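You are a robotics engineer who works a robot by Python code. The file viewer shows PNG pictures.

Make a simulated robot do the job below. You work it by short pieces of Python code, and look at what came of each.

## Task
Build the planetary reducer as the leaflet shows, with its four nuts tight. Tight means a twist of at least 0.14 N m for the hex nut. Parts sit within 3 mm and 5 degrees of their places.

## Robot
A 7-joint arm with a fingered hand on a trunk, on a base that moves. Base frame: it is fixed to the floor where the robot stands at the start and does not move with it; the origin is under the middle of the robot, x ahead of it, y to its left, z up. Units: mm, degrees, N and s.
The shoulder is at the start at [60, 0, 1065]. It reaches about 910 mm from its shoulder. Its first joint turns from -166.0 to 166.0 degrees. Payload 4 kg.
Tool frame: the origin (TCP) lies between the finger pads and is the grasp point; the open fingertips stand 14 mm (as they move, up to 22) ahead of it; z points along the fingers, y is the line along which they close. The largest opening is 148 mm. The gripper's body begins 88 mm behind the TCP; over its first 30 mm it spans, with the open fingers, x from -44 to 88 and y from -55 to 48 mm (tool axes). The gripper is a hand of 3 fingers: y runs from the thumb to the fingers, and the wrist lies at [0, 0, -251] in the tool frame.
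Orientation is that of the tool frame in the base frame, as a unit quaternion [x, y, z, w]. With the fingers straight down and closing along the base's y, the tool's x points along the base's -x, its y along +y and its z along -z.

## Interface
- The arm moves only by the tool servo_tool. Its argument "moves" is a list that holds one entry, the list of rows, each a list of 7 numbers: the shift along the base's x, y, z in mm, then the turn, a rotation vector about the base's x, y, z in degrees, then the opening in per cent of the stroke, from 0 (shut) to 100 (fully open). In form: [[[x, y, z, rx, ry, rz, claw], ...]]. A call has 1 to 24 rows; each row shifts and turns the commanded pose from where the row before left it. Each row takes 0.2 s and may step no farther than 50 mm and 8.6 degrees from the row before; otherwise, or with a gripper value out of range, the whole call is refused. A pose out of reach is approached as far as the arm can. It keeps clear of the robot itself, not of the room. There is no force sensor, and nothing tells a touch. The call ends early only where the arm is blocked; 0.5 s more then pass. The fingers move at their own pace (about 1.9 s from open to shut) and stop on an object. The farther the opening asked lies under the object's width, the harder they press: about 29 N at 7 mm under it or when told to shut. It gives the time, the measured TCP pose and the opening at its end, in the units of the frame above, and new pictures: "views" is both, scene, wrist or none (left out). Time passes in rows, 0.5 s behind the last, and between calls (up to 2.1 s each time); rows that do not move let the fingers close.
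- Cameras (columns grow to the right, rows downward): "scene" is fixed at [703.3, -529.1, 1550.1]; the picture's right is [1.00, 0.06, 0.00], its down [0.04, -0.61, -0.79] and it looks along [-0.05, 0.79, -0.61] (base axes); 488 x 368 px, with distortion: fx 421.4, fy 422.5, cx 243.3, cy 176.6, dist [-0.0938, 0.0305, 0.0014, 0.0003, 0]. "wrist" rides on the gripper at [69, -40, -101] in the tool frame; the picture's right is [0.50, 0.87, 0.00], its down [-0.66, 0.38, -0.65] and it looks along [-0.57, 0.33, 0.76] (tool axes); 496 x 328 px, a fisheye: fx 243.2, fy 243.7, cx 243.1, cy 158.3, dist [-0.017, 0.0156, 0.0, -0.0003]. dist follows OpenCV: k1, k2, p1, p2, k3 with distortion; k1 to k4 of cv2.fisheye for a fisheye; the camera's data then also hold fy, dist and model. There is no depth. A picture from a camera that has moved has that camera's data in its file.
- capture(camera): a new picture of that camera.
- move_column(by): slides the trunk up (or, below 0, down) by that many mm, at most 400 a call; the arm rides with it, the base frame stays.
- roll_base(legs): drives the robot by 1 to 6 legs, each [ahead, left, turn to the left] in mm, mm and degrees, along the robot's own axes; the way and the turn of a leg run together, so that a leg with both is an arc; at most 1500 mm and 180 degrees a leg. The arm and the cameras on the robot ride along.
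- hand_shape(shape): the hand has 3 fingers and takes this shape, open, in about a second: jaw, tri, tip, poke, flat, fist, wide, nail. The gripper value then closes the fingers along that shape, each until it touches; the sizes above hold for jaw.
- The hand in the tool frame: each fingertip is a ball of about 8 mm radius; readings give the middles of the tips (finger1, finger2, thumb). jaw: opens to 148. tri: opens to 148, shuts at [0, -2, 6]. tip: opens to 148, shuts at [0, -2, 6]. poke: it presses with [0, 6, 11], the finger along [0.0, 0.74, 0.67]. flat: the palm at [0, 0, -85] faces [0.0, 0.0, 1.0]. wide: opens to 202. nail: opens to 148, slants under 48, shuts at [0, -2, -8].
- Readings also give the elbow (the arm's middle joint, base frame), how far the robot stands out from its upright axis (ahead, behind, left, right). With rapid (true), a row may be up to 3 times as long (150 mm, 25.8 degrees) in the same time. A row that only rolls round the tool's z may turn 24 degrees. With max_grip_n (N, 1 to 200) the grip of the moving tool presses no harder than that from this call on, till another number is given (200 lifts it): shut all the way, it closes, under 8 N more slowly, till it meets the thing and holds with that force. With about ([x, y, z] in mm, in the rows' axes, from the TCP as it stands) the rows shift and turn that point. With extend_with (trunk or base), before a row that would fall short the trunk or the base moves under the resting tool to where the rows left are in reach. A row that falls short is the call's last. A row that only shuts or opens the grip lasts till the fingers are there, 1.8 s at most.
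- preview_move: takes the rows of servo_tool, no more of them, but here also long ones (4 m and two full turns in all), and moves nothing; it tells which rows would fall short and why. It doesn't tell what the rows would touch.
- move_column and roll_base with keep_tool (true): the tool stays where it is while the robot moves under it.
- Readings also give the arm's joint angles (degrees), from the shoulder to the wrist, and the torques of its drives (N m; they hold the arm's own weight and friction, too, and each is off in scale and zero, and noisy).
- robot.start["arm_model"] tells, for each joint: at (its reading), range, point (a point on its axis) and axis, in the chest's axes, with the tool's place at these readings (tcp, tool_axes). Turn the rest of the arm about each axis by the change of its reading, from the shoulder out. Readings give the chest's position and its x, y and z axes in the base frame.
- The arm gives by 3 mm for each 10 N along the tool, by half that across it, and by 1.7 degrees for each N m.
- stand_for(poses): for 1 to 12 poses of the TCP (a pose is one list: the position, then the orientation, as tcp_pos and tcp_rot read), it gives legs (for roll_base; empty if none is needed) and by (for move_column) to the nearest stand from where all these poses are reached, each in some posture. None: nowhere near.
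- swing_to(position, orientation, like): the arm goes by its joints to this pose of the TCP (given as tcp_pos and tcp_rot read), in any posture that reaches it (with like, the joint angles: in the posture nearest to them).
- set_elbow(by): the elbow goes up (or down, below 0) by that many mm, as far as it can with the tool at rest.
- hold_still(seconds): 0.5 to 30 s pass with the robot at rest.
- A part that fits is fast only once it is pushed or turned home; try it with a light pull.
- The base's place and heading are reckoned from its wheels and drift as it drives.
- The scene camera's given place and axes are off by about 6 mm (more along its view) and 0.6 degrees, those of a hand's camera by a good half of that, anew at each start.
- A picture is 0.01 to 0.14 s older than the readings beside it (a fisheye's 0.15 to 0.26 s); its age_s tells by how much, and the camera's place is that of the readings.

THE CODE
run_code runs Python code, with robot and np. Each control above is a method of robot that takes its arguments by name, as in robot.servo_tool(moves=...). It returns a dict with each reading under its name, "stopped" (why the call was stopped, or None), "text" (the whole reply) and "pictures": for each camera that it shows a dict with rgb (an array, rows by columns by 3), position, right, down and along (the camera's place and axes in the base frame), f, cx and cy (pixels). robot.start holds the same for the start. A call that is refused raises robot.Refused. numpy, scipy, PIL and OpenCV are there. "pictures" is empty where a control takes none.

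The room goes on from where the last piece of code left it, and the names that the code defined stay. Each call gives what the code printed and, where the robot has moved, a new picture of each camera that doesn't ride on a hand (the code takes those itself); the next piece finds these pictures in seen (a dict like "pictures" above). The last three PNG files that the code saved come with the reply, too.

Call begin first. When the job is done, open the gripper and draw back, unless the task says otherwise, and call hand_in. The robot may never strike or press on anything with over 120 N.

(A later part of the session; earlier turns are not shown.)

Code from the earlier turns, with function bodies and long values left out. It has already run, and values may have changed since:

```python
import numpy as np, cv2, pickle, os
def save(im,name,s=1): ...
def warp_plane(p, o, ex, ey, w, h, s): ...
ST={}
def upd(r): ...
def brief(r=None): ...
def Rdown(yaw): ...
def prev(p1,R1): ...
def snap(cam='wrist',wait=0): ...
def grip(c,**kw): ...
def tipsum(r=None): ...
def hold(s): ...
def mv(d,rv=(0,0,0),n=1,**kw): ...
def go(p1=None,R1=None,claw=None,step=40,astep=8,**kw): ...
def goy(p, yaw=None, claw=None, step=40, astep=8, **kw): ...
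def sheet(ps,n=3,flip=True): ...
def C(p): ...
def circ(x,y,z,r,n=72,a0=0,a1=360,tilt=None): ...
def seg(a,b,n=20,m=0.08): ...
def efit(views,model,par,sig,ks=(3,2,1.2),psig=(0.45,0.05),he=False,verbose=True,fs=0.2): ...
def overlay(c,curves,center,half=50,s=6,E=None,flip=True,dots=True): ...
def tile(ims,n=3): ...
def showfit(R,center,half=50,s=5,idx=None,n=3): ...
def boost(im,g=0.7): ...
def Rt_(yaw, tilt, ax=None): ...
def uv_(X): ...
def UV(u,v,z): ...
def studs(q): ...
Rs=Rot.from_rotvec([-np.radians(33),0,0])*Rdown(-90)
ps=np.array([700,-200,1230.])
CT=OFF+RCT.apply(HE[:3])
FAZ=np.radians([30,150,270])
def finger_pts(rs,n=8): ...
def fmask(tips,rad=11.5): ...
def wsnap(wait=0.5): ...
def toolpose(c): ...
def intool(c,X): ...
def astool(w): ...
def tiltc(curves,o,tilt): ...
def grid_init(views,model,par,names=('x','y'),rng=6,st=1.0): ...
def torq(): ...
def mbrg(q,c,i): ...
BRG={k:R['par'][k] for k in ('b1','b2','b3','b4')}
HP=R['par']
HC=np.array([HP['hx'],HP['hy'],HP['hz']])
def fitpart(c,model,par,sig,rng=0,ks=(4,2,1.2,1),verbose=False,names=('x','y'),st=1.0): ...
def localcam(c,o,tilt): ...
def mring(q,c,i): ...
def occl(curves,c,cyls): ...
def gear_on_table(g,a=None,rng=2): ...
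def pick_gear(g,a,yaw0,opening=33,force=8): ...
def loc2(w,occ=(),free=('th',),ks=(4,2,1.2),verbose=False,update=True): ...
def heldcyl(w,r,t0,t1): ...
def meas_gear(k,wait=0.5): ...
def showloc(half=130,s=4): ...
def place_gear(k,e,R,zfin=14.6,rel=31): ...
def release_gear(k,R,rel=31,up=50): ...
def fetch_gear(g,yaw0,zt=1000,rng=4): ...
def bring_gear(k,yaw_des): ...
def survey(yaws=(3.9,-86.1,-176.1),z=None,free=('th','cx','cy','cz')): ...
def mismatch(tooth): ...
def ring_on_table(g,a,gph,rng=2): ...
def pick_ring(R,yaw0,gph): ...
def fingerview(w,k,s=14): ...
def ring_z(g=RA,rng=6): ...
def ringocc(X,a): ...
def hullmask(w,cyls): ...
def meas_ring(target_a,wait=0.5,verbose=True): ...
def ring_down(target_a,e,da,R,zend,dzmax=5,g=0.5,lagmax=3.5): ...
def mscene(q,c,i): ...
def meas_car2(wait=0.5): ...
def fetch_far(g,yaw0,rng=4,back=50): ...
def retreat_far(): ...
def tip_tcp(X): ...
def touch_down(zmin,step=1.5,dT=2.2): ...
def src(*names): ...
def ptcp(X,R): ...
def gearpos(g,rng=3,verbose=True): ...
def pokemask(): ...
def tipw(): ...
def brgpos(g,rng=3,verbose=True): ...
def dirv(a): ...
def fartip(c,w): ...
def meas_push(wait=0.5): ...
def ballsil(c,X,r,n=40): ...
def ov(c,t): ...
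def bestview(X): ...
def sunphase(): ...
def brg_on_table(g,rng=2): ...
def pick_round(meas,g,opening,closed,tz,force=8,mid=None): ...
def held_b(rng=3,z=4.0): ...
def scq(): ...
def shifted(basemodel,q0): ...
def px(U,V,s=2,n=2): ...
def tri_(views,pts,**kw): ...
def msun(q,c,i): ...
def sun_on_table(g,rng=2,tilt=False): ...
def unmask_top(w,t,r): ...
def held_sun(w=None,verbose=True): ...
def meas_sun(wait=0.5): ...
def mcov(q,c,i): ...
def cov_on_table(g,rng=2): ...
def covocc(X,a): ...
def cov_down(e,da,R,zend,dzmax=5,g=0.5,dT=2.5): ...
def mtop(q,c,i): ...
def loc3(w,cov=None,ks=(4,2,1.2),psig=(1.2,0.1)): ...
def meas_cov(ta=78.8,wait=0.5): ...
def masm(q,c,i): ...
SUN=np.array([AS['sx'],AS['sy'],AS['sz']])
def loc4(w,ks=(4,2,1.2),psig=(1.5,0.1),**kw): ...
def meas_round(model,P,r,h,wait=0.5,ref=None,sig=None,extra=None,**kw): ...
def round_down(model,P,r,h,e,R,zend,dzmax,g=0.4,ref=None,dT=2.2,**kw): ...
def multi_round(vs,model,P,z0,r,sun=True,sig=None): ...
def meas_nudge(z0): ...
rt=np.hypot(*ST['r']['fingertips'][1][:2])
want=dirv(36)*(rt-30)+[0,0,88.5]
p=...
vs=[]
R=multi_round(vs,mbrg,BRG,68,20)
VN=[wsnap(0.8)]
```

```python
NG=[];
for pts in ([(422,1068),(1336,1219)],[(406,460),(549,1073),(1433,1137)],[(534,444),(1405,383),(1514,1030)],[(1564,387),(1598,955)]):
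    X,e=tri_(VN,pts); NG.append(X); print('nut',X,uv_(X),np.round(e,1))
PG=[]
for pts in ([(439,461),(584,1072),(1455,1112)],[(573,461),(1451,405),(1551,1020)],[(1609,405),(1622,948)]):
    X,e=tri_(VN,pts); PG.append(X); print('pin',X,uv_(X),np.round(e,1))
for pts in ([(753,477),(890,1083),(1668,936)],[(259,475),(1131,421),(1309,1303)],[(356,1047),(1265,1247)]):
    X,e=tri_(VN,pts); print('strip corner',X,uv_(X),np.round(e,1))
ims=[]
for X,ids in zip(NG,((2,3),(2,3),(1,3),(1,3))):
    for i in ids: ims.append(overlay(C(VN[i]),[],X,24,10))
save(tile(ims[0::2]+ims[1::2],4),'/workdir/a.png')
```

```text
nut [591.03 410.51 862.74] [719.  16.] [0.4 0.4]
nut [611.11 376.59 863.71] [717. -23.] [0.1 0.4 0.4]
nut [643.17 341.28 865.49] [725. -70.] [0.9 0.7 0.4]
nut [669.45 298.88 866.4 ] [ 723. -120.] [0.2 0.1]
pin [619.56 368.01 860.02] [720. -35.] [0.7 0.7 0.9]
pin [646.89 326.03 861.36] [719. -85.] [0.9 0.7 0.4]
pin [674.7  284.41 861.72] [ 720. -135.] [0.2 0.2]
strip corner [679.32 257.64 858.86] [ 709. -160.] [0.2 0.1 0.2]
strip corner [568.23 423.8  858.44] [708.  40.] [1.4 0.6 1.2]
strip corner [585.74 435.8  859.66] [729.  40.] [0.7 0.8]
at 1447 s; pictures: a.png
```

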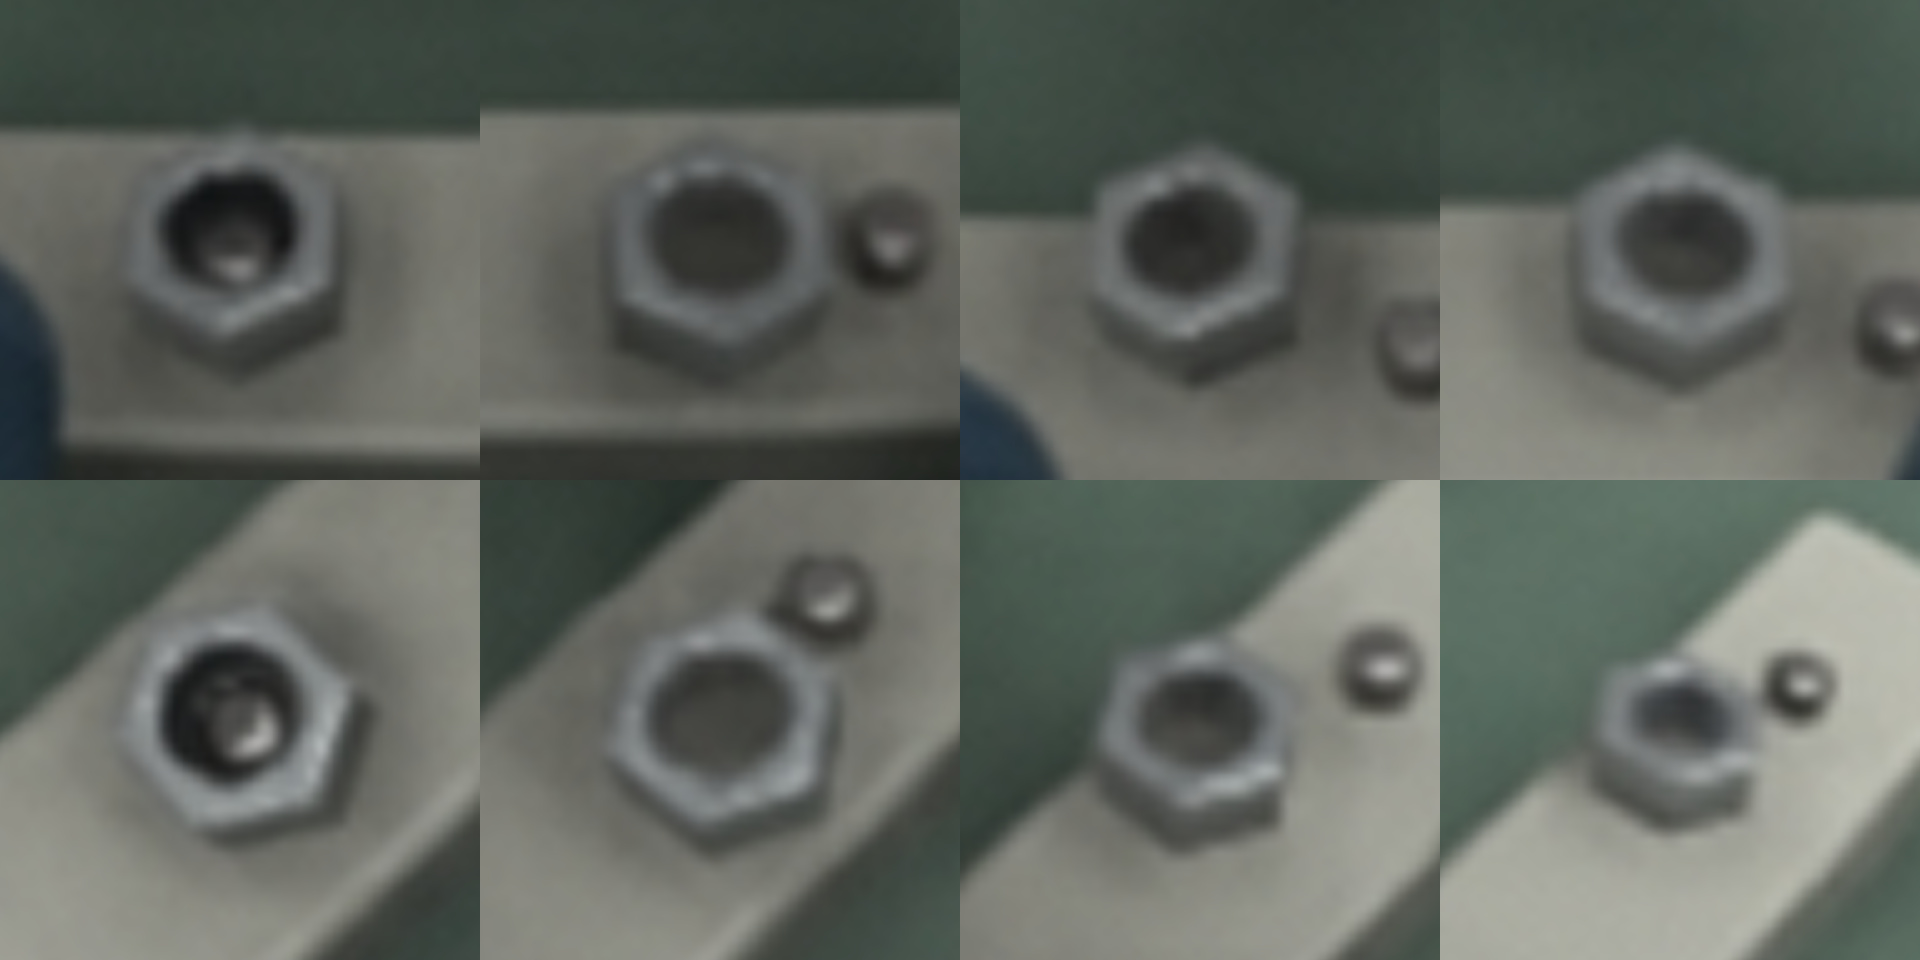

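```python
goy(UV(660,-80,1060),-45,step=25); goy((690,-100,1200),-90,step=35); print(prev(ps,Rs).split('\n')[0]); go(ps,Rs)
upd(robot.hand_shape(shape='nail')); ST['claw']=100
NS={}
for c in (40,30,22,16,9,0):
    grip(c,max_grip_n=8); hold(0.7); s_=snap('scene'); w=snap(); NS[c]=(s_,w); print(c,ST['r']['gripper_width'],ST['r']['fingertips'])
def sideview(s_,s=6): return warp_plane(s_,s_['tcp']+s_['Rt'].apply([0,0,-30]),s_['Rt'].apply([0,1,0]),s_['Rt'].apply([0,0,1]),110,100,s)
save(tile([sideview(NS[c][0]) for c in NS],3),'/workdir/a.png')
save(tile([cv2.resize(NS[c][1]['rgb'][::-1,::-1][100:260,140:360],None,fx=3,fy=3,interpolation=cv2.INTER_CUBIC) for c in NS],3),'/workdir/b.png')
```

```text
every row is in reach
40 59.1 [[31.4, 19.6, -0.7], [-32.8, 18.7, -1.1], [0.0, -38.8, -0.7]]
30 43.0 [[25.6, 15.2, -8.3], [-26.2, 15.4, -8.3], [0.5, -29.2, -7.4]]
22 32.5 [[20.8, 12.1, -8.5], [-21.0, 12.7, -8.3], [-0.1, -25.2, -8.3]]
16 22.9 [[16.5, 9.1, -8.1], [-17.2, 10.1, -8.5], [0.1, -20.3, -7.7]]
9 12.6 [[12.7, 7.3, -7.1], [-13.4, 7.5, -8.9], [0.2, -15.3, -7.1]]
0 0.1 [[6.6, 4.3, -7.6], [-6.4, 2.7, -7.0], [0.0, -6.2, -8.4]]
at 1467 s; pictures: scene, a.png, b.png
```

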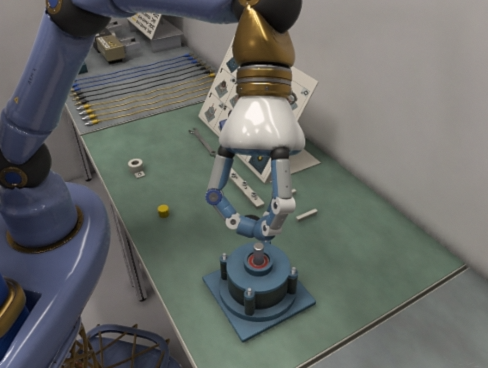

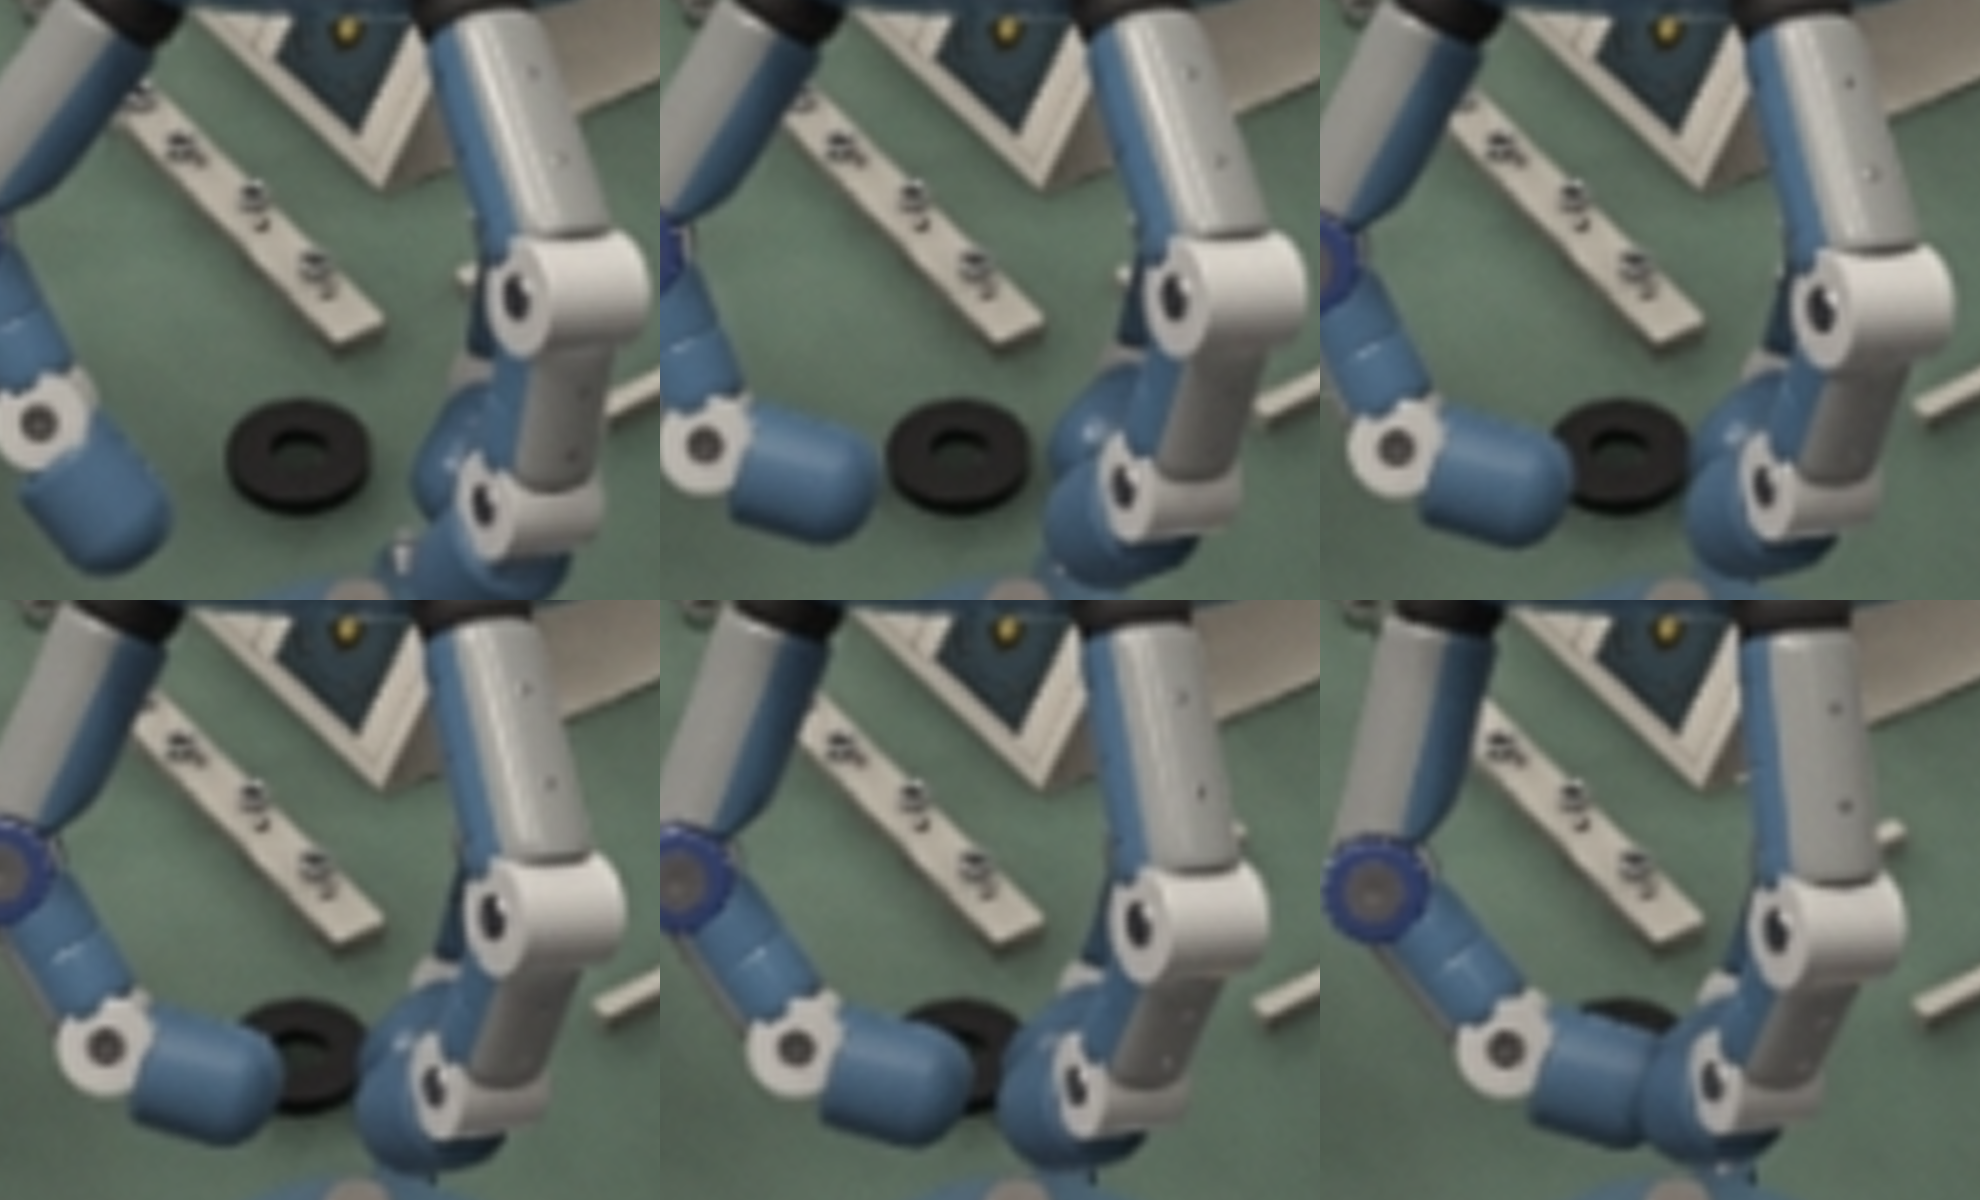

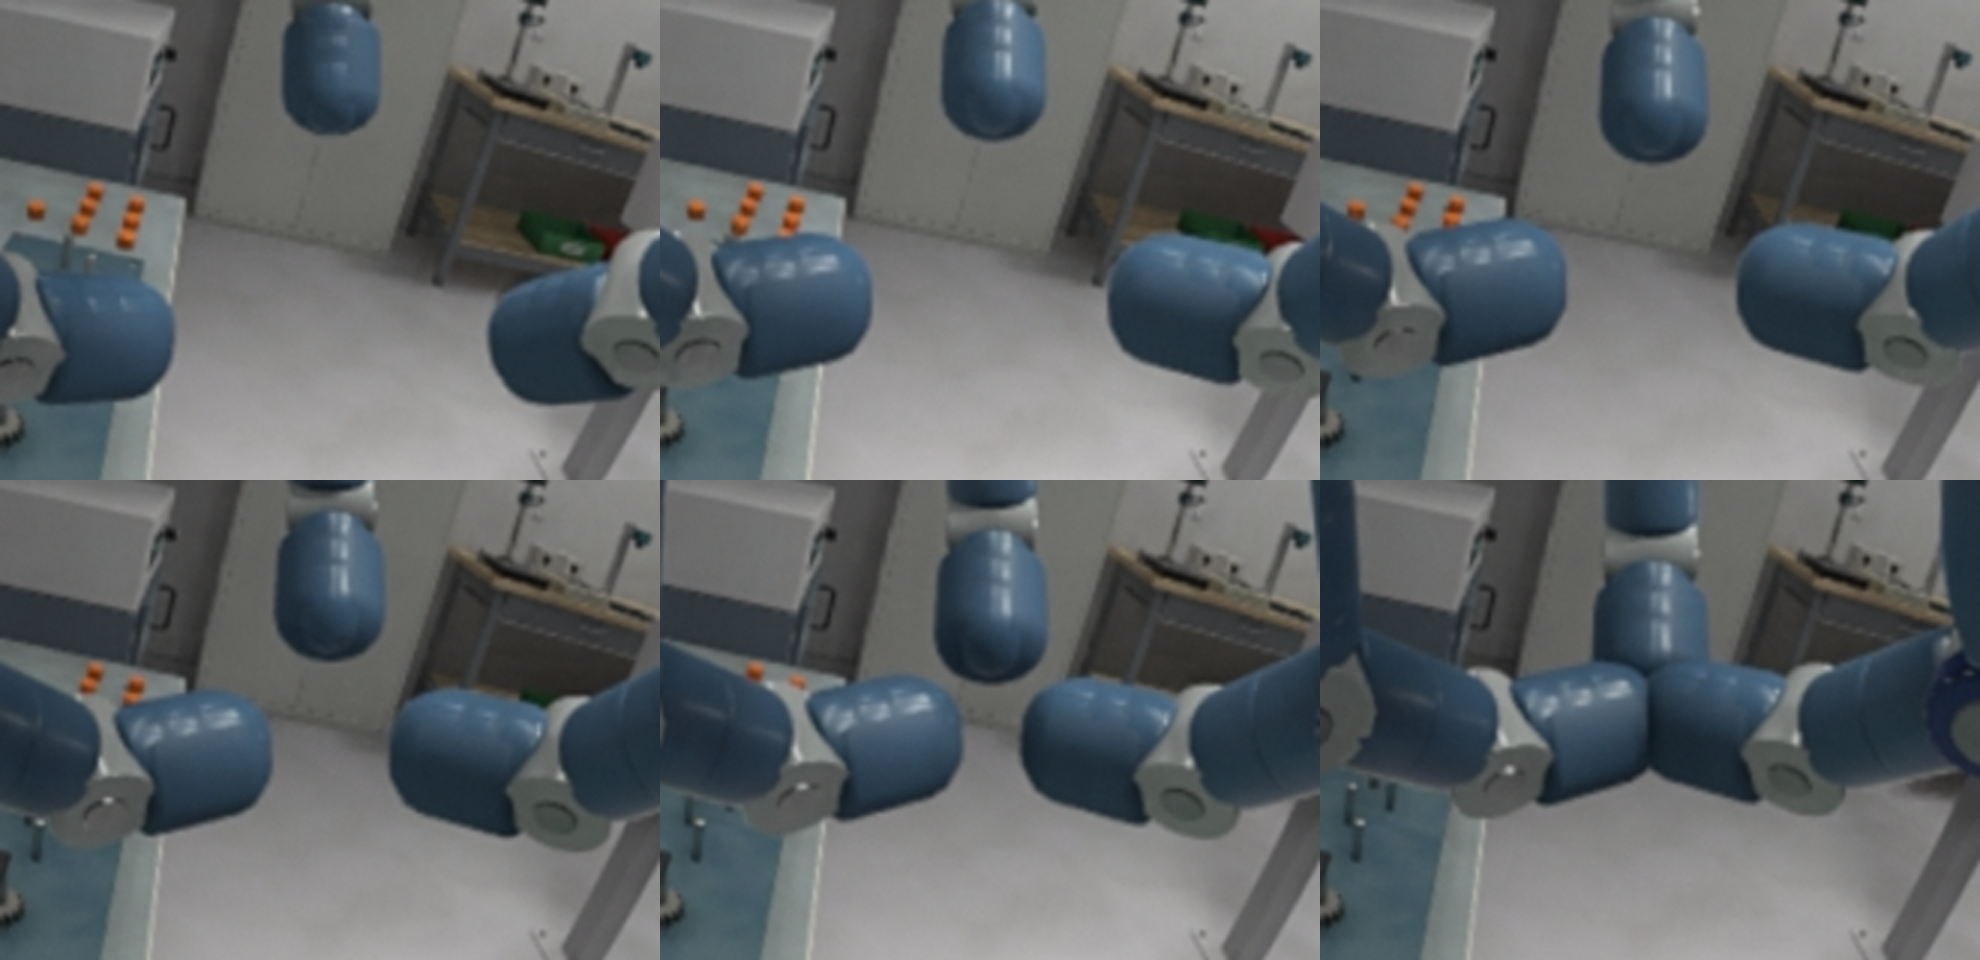

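```python
grip(25); go((690,-60,1150),Rdown(-90)); ST['yaw']=-90
STU=[np.r_[s,HC[2]+HP['hs']] for s in studs(HP)]; print(STU)
s1=STU[1]; yaw=168.8-210
goy([s1[0],s1[1],1030],yaw,step=30); goy(s1+dirv(168.8)*8+[0,0,40],step=15); VS=[wsnap()]
Rl=Rt_(yaw,35); pl=s1+dirv(168.8)*22+[0,0,22]
tips=[pl+Rl.apply([r*np.cos(a),r*np.sin(a),z]) for a in FAZ for r,z in ((26,-8),(44,-15),(58,-45))]
print([(round(np.hypot(*(t-HC)[:2])),round(t[2]-HC[2])) for t in tips],pl+Rl.apply(CT)-HC)
go(pl,Rl,step=10,astep=6); VS.append(wsnap()); brief()
go(s1+dirv(168.8)*8+[0,0,60],Rdown(yaw),step=10,astep=6)
ims=[]
for v in VS:
    c=C(v); d=s1-c['position']; d[2]=0; d/=np.linalg.norm(d); ex=np.array([d[1],-d[0],0])
    im=warp_plane(c,s1-[0,0,6],ex,np.array([0,0,-1.]),30,30,30)
    for z in range(-14,5,2): cv2.line(im,(0,int((9-z)*30)),(40,int((9-z)*30)),(255,255,0),1); cv2.putText(im,str(z),(44,int((9-z)*30)+5),0,0.5,(255,255,0),1)
    ims.append(im)
save(np.hstack(ims),'/workdir/a.png'); save(VS[1]['rgb'][::-1,::-1].copy(),'/workdir/b.png',2.5)
```

```text
  off by [-3.5  2.3 -2. ]
[array([706.41,  72.3 , 946.7 ]), array([626.91,  19.06, 946.7 ]), array([680.15, -60.44, 946.7 ]), array([759.65,  -7.2 , 946.7 ])]
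  off by [-3.41 -0.56 -2.3 ]
[(107, 89), (122, 89), (148, 110), (73, 111), (62, 127), (68, 160), (107, 89), (122, 89), (148, 110)] [-204.73   39.76  126.09]
t 1475.3 p [605.9, 23.8, 970.1] q [0.337, 0.903, 0.044, 0.264] w 36.4 J [43.6, 3.7, -45.7, 146.8, -2.8, -0.4, -52.3] stop None
at 1478 s; pictures: scene, a.png, b.png
```

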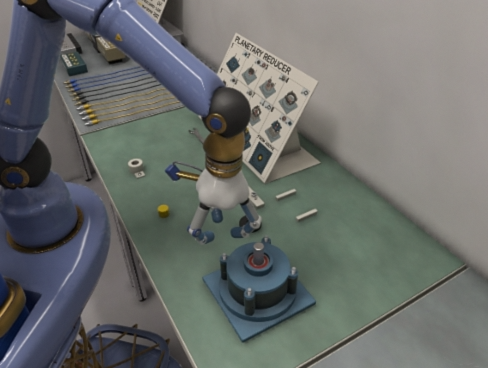

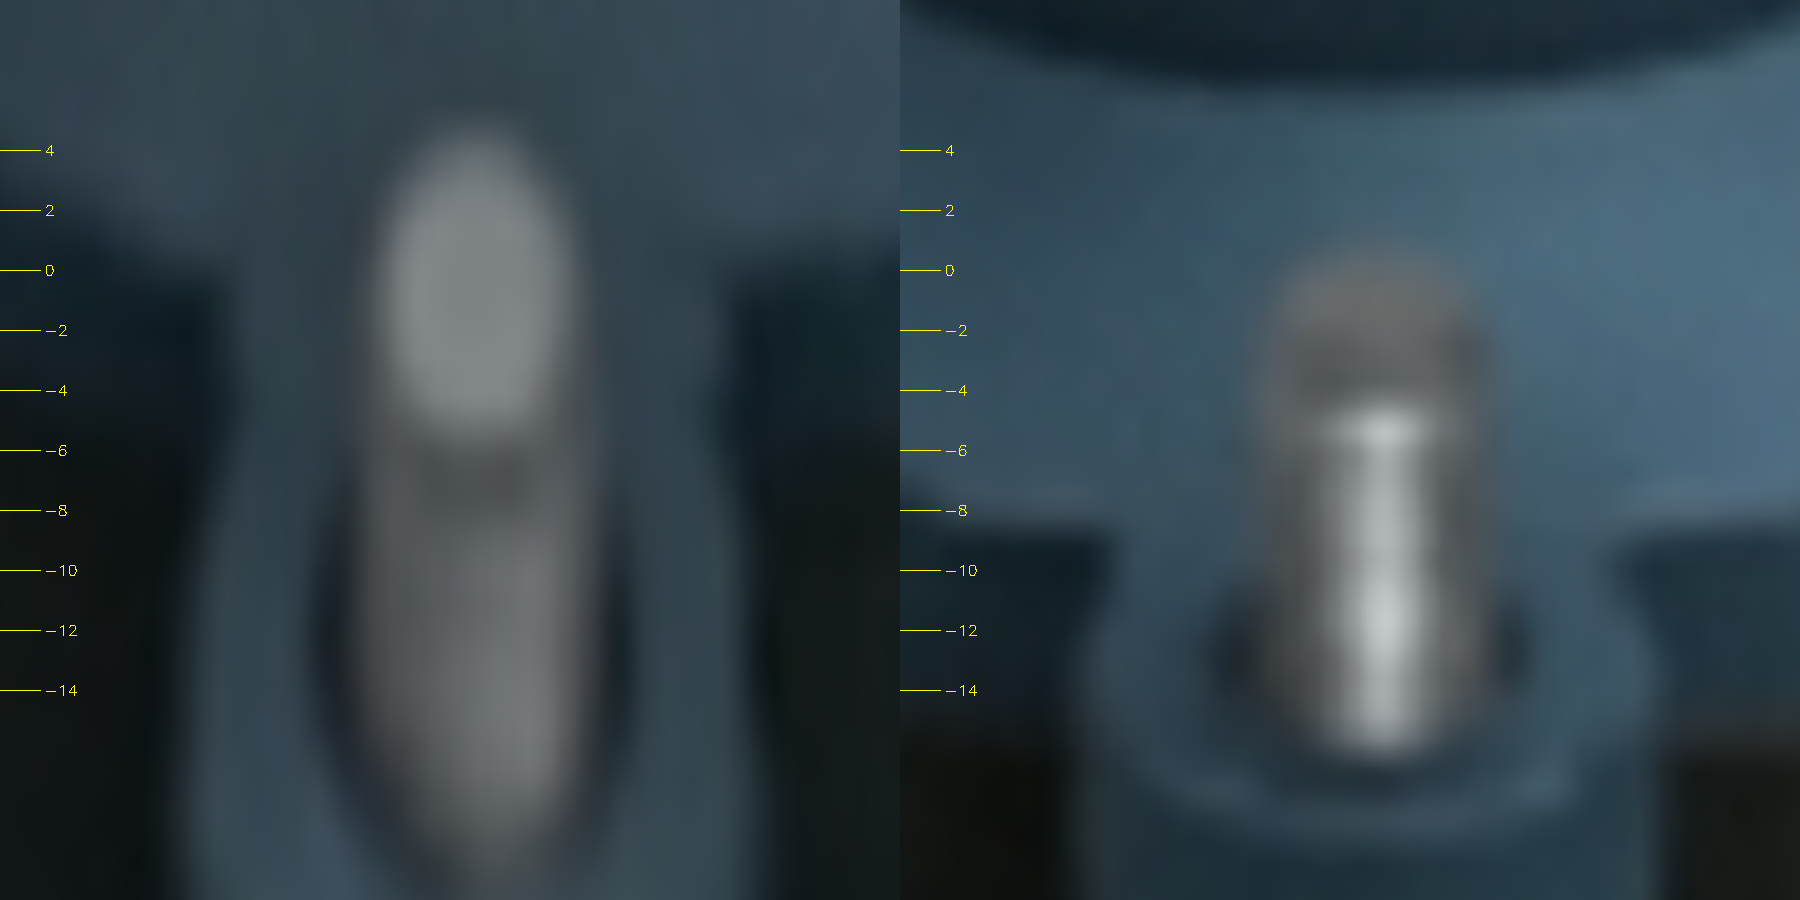

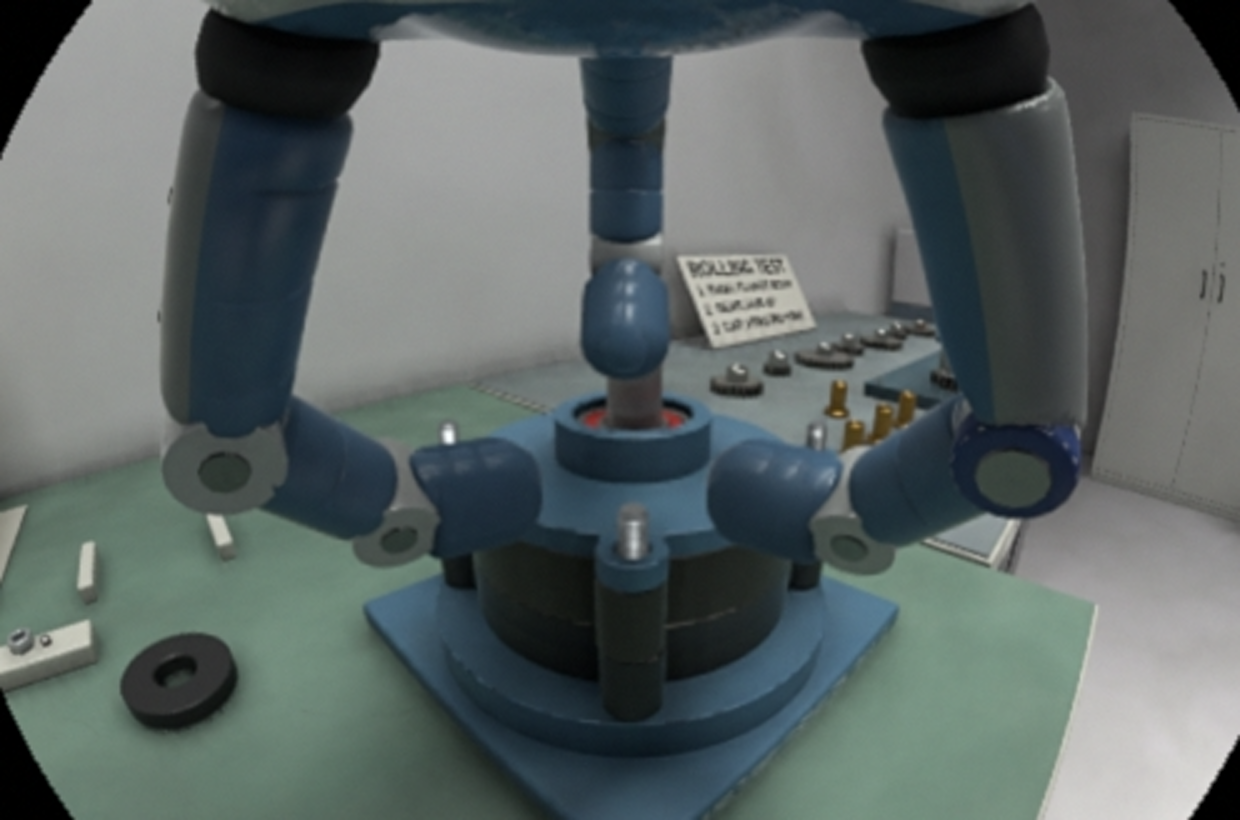

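```python
NP=dict(ap=6.5,h=6.5,rb=4.2,ct=0.4)
def mnut(q,c,i):
    o=np.array([q['x'],q['y'],q['z']]); tl=(q.get('tx',0),q.get('ty',0)); lc=localcam(c,o,tl); cp=lc['position']; out=[circ(0,0,0,q['rb'],28)+(0,None if q.get('bore',1) else np.zeros(28,bool))]
    Rc=q['ap']/np.cos(np.pi/6); fr=[(cp-q['ap']*dirv(q['a']+60*k))@dirv(q['a']+60*k) for k in range(6)]
    for k in range(6):   # a: azimuth of a flat's normal
        n=dirv(q['a']+60*k); A=Rc*dirv(q['a']+60*k-30); B=Rc*dirv(q['a']+60*k+30)
        P,T=seg(A-[0,0,q['ct']],B-[0,0,q['ct']],7,0.18); out.append((P,T,0,np.full(7,fr[k]<8)))
        P,T=seg(A-[0,0,q['h']-q['ct']],B-[0,0,q['h']-q['ct']],7,0.18); out.append((P,T,0,np.full(7,(fr[k]>25)&bool(q.get('bot',1)))))
    return tiltc(out,o,tl)
NG=[np.array(x) for x in NG]; NA=[]
for j,(X,ids) in enumerate(zip(NG,((2,3),(0,2,3),(0,1,3),(1,3)))):
    vs=[VN[i] for i in ids]; par=dict(NP,x=X[0],y=X[1],z=X[2],a=3.5)
    R=efit(vs,mnut,par,dict(x=2,y=2,z=2,a=8,ap=0.3,h=0.7,rb=0.5),ks=(2,1.5,1),psig=(0.7,0.05)); q=R['par']; NG[j]=np.array([q['x'],q['y'],q['z']]); NA.append(q['a'])
    if j==0: ims=[]
    ims+=[overlay(c,mnut(q,c,0),NG[j],24,10) for c in R['cams'][-2:]]
save(tile(ims[0::2]+ims[1::2],4),'/workdir/a.png'); brief()
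```

```text
x=591.12(0.73) y=410.95(0.76) z=863.29(1.59) a=4.62(1.37) ap=6.30(0.09) h=7.36(0.25) rb=4.43(0.07)
 n/med: 53/0.15 70/0.10
x=610.97(0.68) y=376.39(0.51) z=864.15(1.30) a=6.32(1.50) ap=6.54(0.10) h=6.73(0.26) rb=4.38(0.06)
 n/med: 43/0.19 62/0.08 63/0.21
x=642.67(0.65) y=341.07(0.46) z=865.96(1.02) a=2.31(1.23) ap=6.70(0.08) h=6.13(0.20) rb=4.26(0.05)
 n/med: 69/0.11 62/0.11 63/0.13
x=669.31(0.87) y=298.51(0.52) z=866.61(1.04) a=3.47(1.59) ap=6.71(0.09) h=6.30(0.19) rb=4.19(0.06)
 n/med: 63/0.09 64/0.12
t 1477.5 p [620.7, 20.3, 1006.7] q [0.35, 0.936, -0.007, -0.036] w 36.4 J [65.0, 18.3, -30.0, 110.7, 10.6, 58.0, -66.5] stop None
at 1478 s; pictures: a.png
```

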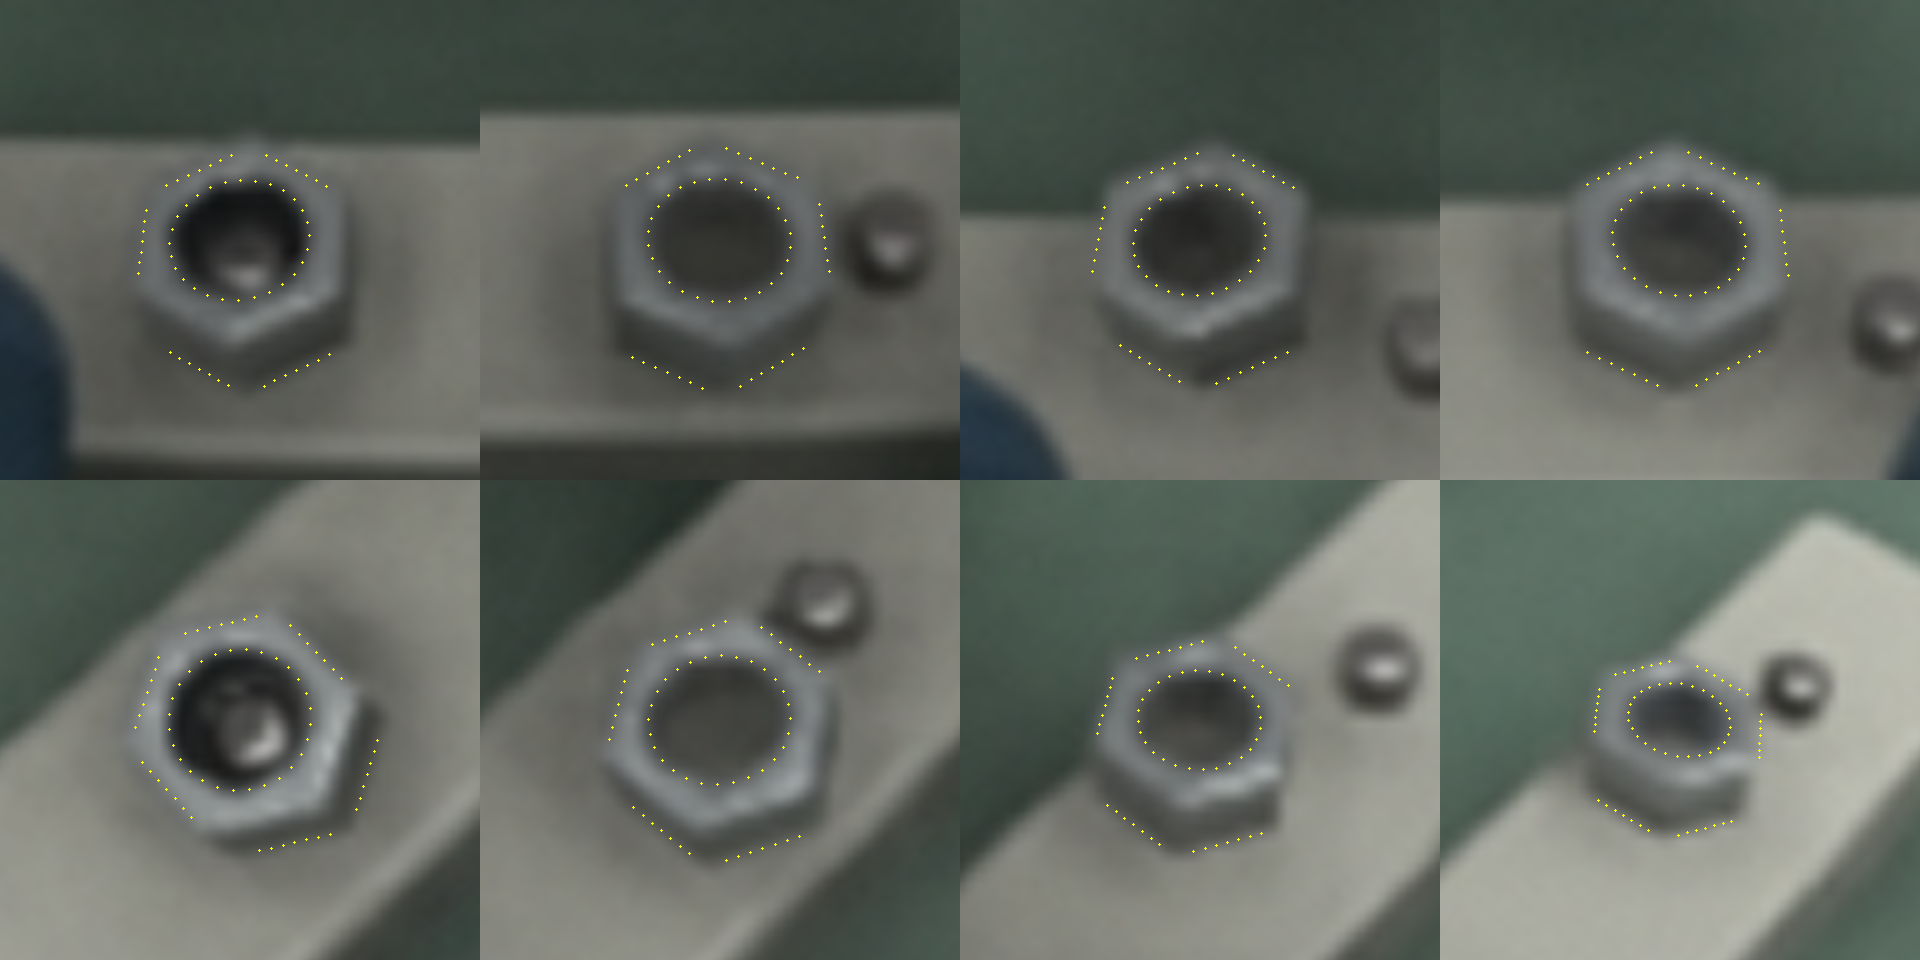

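```python
NP=dict(ap=6.55,h=6.5,rb=4.3,ct=0.4)
_fp_tri=finger_pts
def finger_pts(rs,n=8):
    if ST['r'].get('shape')!='nail': return _fp_tri(rs,n)
    out=[]
    for r,a in zip(rs,FAZ):
        ch=np.array([[36,-86],[45+0.8*(r-6.5),-42-0.2*(r-6.5)],[r+17.2,-15],[r+1,-8.3]],float); P=[]
        for i in range(3):
            for t in np.linspace(0,1,n): P.append(ch[i]*(1-t)+ch[i+1]*t)
        P=np.array(P); out.append(np.stack([P[:,0]*np.cos(a),P[:,0]*np.sin(a),P[:,1]],1))
    return np.array(out)
def nsnap(wait=0.5,rad=10.2):
    w=snap(wait=wait); w['mask']=fmask(w['tips'],rad); return w
def resync(): ST['cp']=ST['p'].copy(); ST['cR']=ST['R']
resync(); go(ST['cp']+[-20,30,50],Rdown(-26.5)); ST['yaw']=-26.5
pz=UV(660,-150,1050)
upd(robot.swing_to(position=[float(x) for x in pz],orientation=[float(x) for x in Rdown(-26.5).as_quat()],like=[58,15,0,100,0,65,-40])); resync(); brief()
go(pz,Rdown(-26.5)); brief()
def nut_on_strip(g,a=3.5,rng=2,zs=1.0,verbose=True):
    w=nsnap(); R=fitpart(w,mnut,dict(NP,x=g[0],y=g[1],z=g[2],a=a),dict(x=4,y=4,z=zs,a=5),rng=rng,st=0.7,ks=(2,1.5,1))
    if verbose: print('  nut',R['X'],'a %.1f'%R['par']['a'],'tool',R['t'],R['q'],'T',torq()[[1,3]],'lag',ST['p']-ST['cp'])
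    return R
g=NG[2].copy(); g[2]=865.3
goy([g[0],g[1],930],claw=17,step=30); goy([g[0],g[1],885],step=15); R=nut_on_strip(g,rng=3); im1=showfit(R,R['X'],60,6,n=1)
mv(ST['cR'].apply(R['t']-[0,0,6]),n=3); R=nut_on_strip(R['X']); print(tipsum())
save(np.hstack([im1,showfit(R,R['X'],60,6,n=1)]),'/workdir/a.png')
```

```text
t 1479.6 p [634.9, 238.9, 1050.5] q [0.228, 0.974, -0.004, 0.0] w 36.4 J [58.3, 16.6, -1.9, 101.6, 0.1, 62.0, -41.4] stop None
t 1480.1 p [632.0, 239.9, 1049.4] q [0.232, 0.973, 0.002, -0.001] w 36.4 J [58.6, 16.4, -1.9, 102.0, 0.9, 61.6, -41.6] stop None
  off by [-1.07  0.63 -7.1 ]
  nut [642.48 341.05 866.32] a 3.4 tool [-1.96 -1.04 16.29] (68, 0.17) T [-15.81  -5.13] lag [-1.37  1.53 -2.5 ]
  nut [642.46 341.5  866.66] a 2.0 tool [0.75 1.61 6.84] (70, 0.21) T [-15.61  -5.06] lag [-2.15 -0.46 -1.41]
w 25.0 r [20.6 20.4 20.6] z [-7.7 -8.5 -7.5]
at 1485 s; pictures: scene, a.png
```

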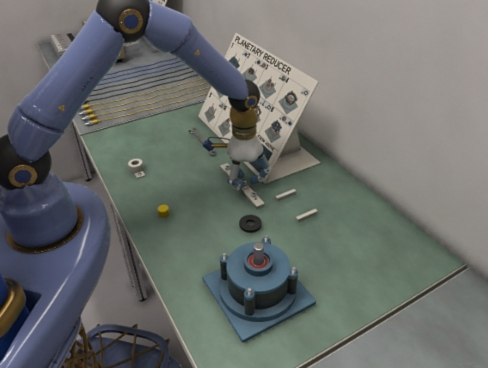

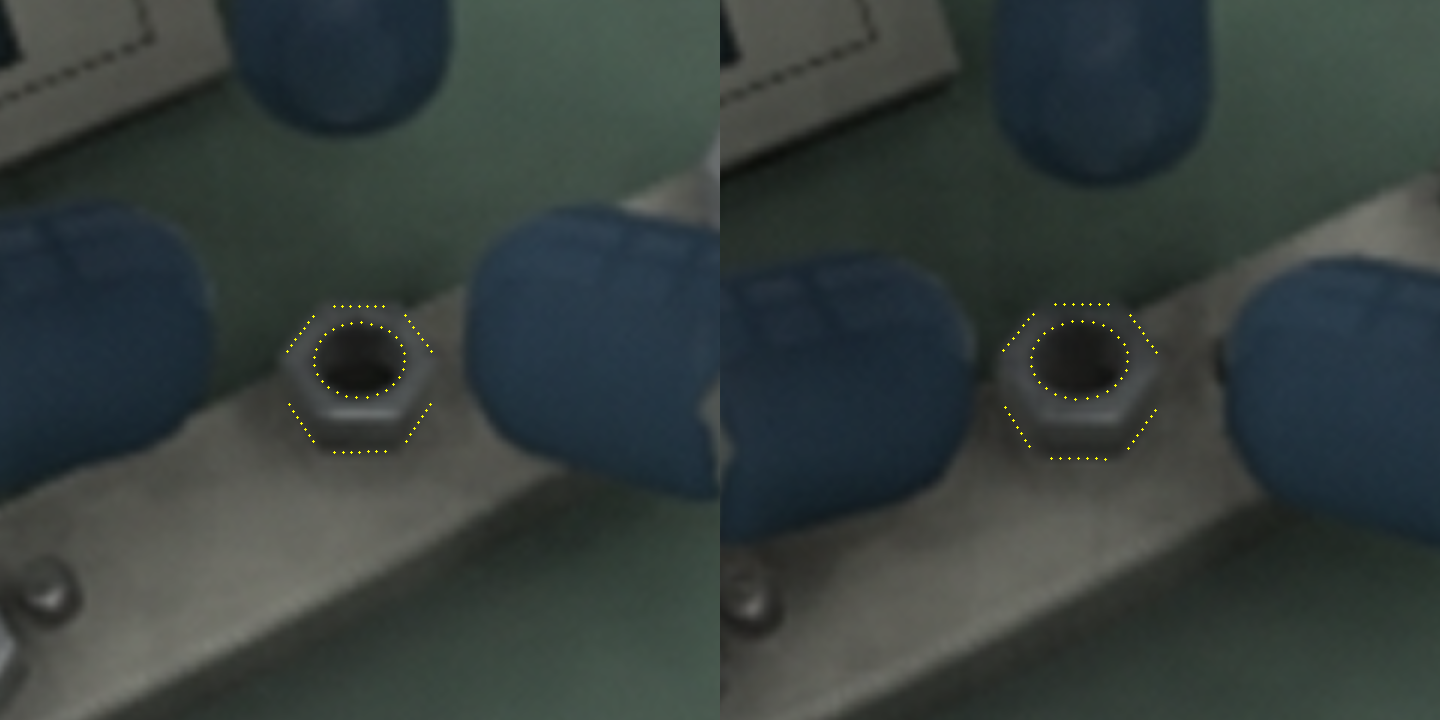

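```python
mv([0,0,14],n=3); g=NG[0].copy(); g[2]=865.5
goy([g[0],g[1],886],step=12); R=nut_on_strip(g,rng=3); g=R['X'].copy()
mv(ST['cR'].apply(R['t']-[0,0,4]),n=3)
for i in range(4):
    R=nut_on_strip(g)
    if np.hypot(*R['t'][:2])<0.7: break
    mv(ST['cR'].apply((R['t']-[0,0,3])*[0.6,0.6,0.4]))
T0=torq()[1]
for i in range(9):
    d=ST['cR'].apply(R['t']*[0.4,0.4,0]); d[2]=-1.3; mv(d); R=nut_on_strip(g); print('    ',tipsum())
    if torq()[1]-T0>1.5 or R['t'][2]<-6: break
save(showfit(R,R['X'],60,8,n=1),'/workdir/a.png')
```

```text
nut [590.56 408.45 866.11] a 3.9 tool [-2.27 -2.79 19.98] (60, 0.1) T [-15.76  -5.1 ] lag [-1.02  0.25  0.3 ]
  nut [591.11 409.56 866.45] a 3.2 tool [-0.69  0.51  5.72] (57, 0.1) T [-15.61  -5.11] lag [-1.61  1.46  1.98]
  nut [590.36 408.95 866.43] a 4.8 tool [ 0.95 -0.59  3.31] (61, 0.15) T [-15.8   -4.96] lag [-0.82  1.57  0.76]
  nut [590.45 409.48 866.22] a 3.2 tool [0.24 1.02 3.7 ] (61, 0.12) T [-15.25  -5.06] lag [-1.85  0.03  1.39]
  nut [589.84 409.01 866.75] a 4.6 tool [-0.24 -0.23  2.97] (62, 0.15) T [-15.86  -4.84] lag [-2.7   0.92  1.27]
  nut [590.84 409.4  866.63] a 4.4 tool [0.54 0.49 1.17] (61, 0.17) T [-15.59  -4.77] lag [-1.04  0.85  0.27]
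     w 25.0 r [20.6 20.4 20.6] z [-7.7 -8.5 -7.5]
  nut [590.4  409.89 866.97] a 2.6 tool [ 0.89  0.25 -0.54] (61, 0.15) T [-15.91  -4.9 ] lag [-0.93  0.77 -0.23]
     w 25.0 r [20.6 20.4 20.6] z [-7.7 -8.5 -7.5]
  nut [590.27 408.88 866.14] a 4.9 tool [-0.79 -0.05 -1.42] (58, 0.18) T [-15.74  -4.88] lag [-1.86  0.53  0.17]
     w 25.0 r [20.6 20.4 20.6] z [-7.7 -8.5 -7.5]
  nut [590.62 408.65 866.4 ] a 4.1 tool [-0.44  0.8  -2.64] (63, 0.12) T [-15.76  -4.9 ] lag [-1.23 -0.72  0.47]
     w 25.0 r [20.6 20.4 20.6] z [-7.7 -8.5 -7.5]
  nut [589.97 408.58 866.16] a 4.1 tool [-0.6  -0.4  -4.53] (59, 0.16) T [-15.77  -4.85] lag [-3.24  0.48 -0.73]
     w 25.0 r [20.6 20.4 20.6] z [-7.7 -8.5 -7.5]
  nut [590.72 409.33 867.01] a 3.8 tool [-0.01  0.24 -5.07] (60, 0.16) T [-14.46  -3.99] lag [-2.18  0.83  1.27]
     w 25.0 r [20.6 20.4 20.6] z [-7.7 -8.5 -7.8]
  nut [590.76 409.38 866.94] a 5.7 tool [-0.03  0.27 -5.28] (64, 0.19) T [-13.39  -3.44] lag [-2.23  0.75  2.27]
     w 25.5 r [20.9 20.4 20.3] z [-8.  -8.5 -7.7]
at 1500 s; pictures: scene, a.png
```

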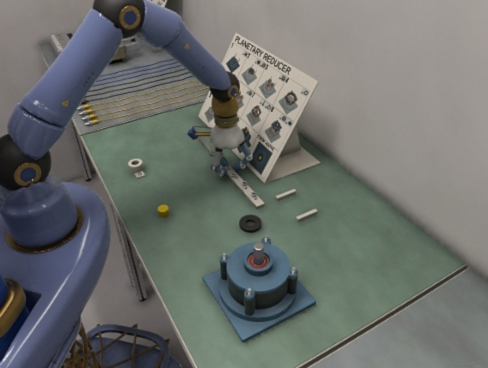

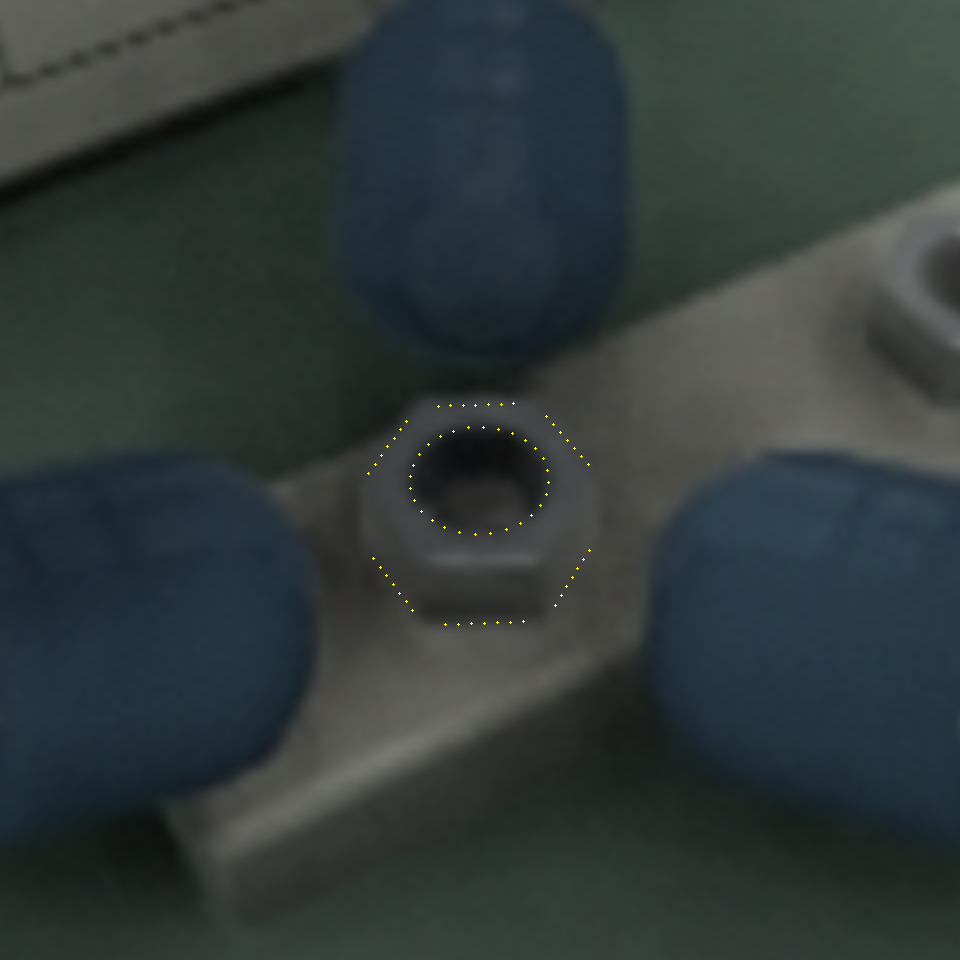

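```python
mv([0,0,1.0]); print(torq()[1]-T0)
grip(0,max_grip_n=5); hold(0.5); print(tipsum(),torq()[[1,3]]); w1=nsnap()
mv([0,0,8]); w2=nsnap(); print(tipsum(),torq()[[1,3]])
hold(1.5); w3=nsnap()
def zoom(w,s=8,half=40,z=-3): return boost(overlay(astool(w),[],np.array([0,0,z]),half,s),0.65)
save(np.hstack([zoom(w) for w in (w1,w2,w3)]),'/workdir/a.png')
```

```text
2.0199999999999996
w 11.8 r [12.5 12.6 12.8] z [-8.6 -9.2 -9.6] [-14.63  -4.5 ]
w 10.6 r [12.5 12.6 12.8] z [-8.6 -9.2 -9.6] [-15.51  -4.93]
at 1505 s; pictures: scene, a.png
```

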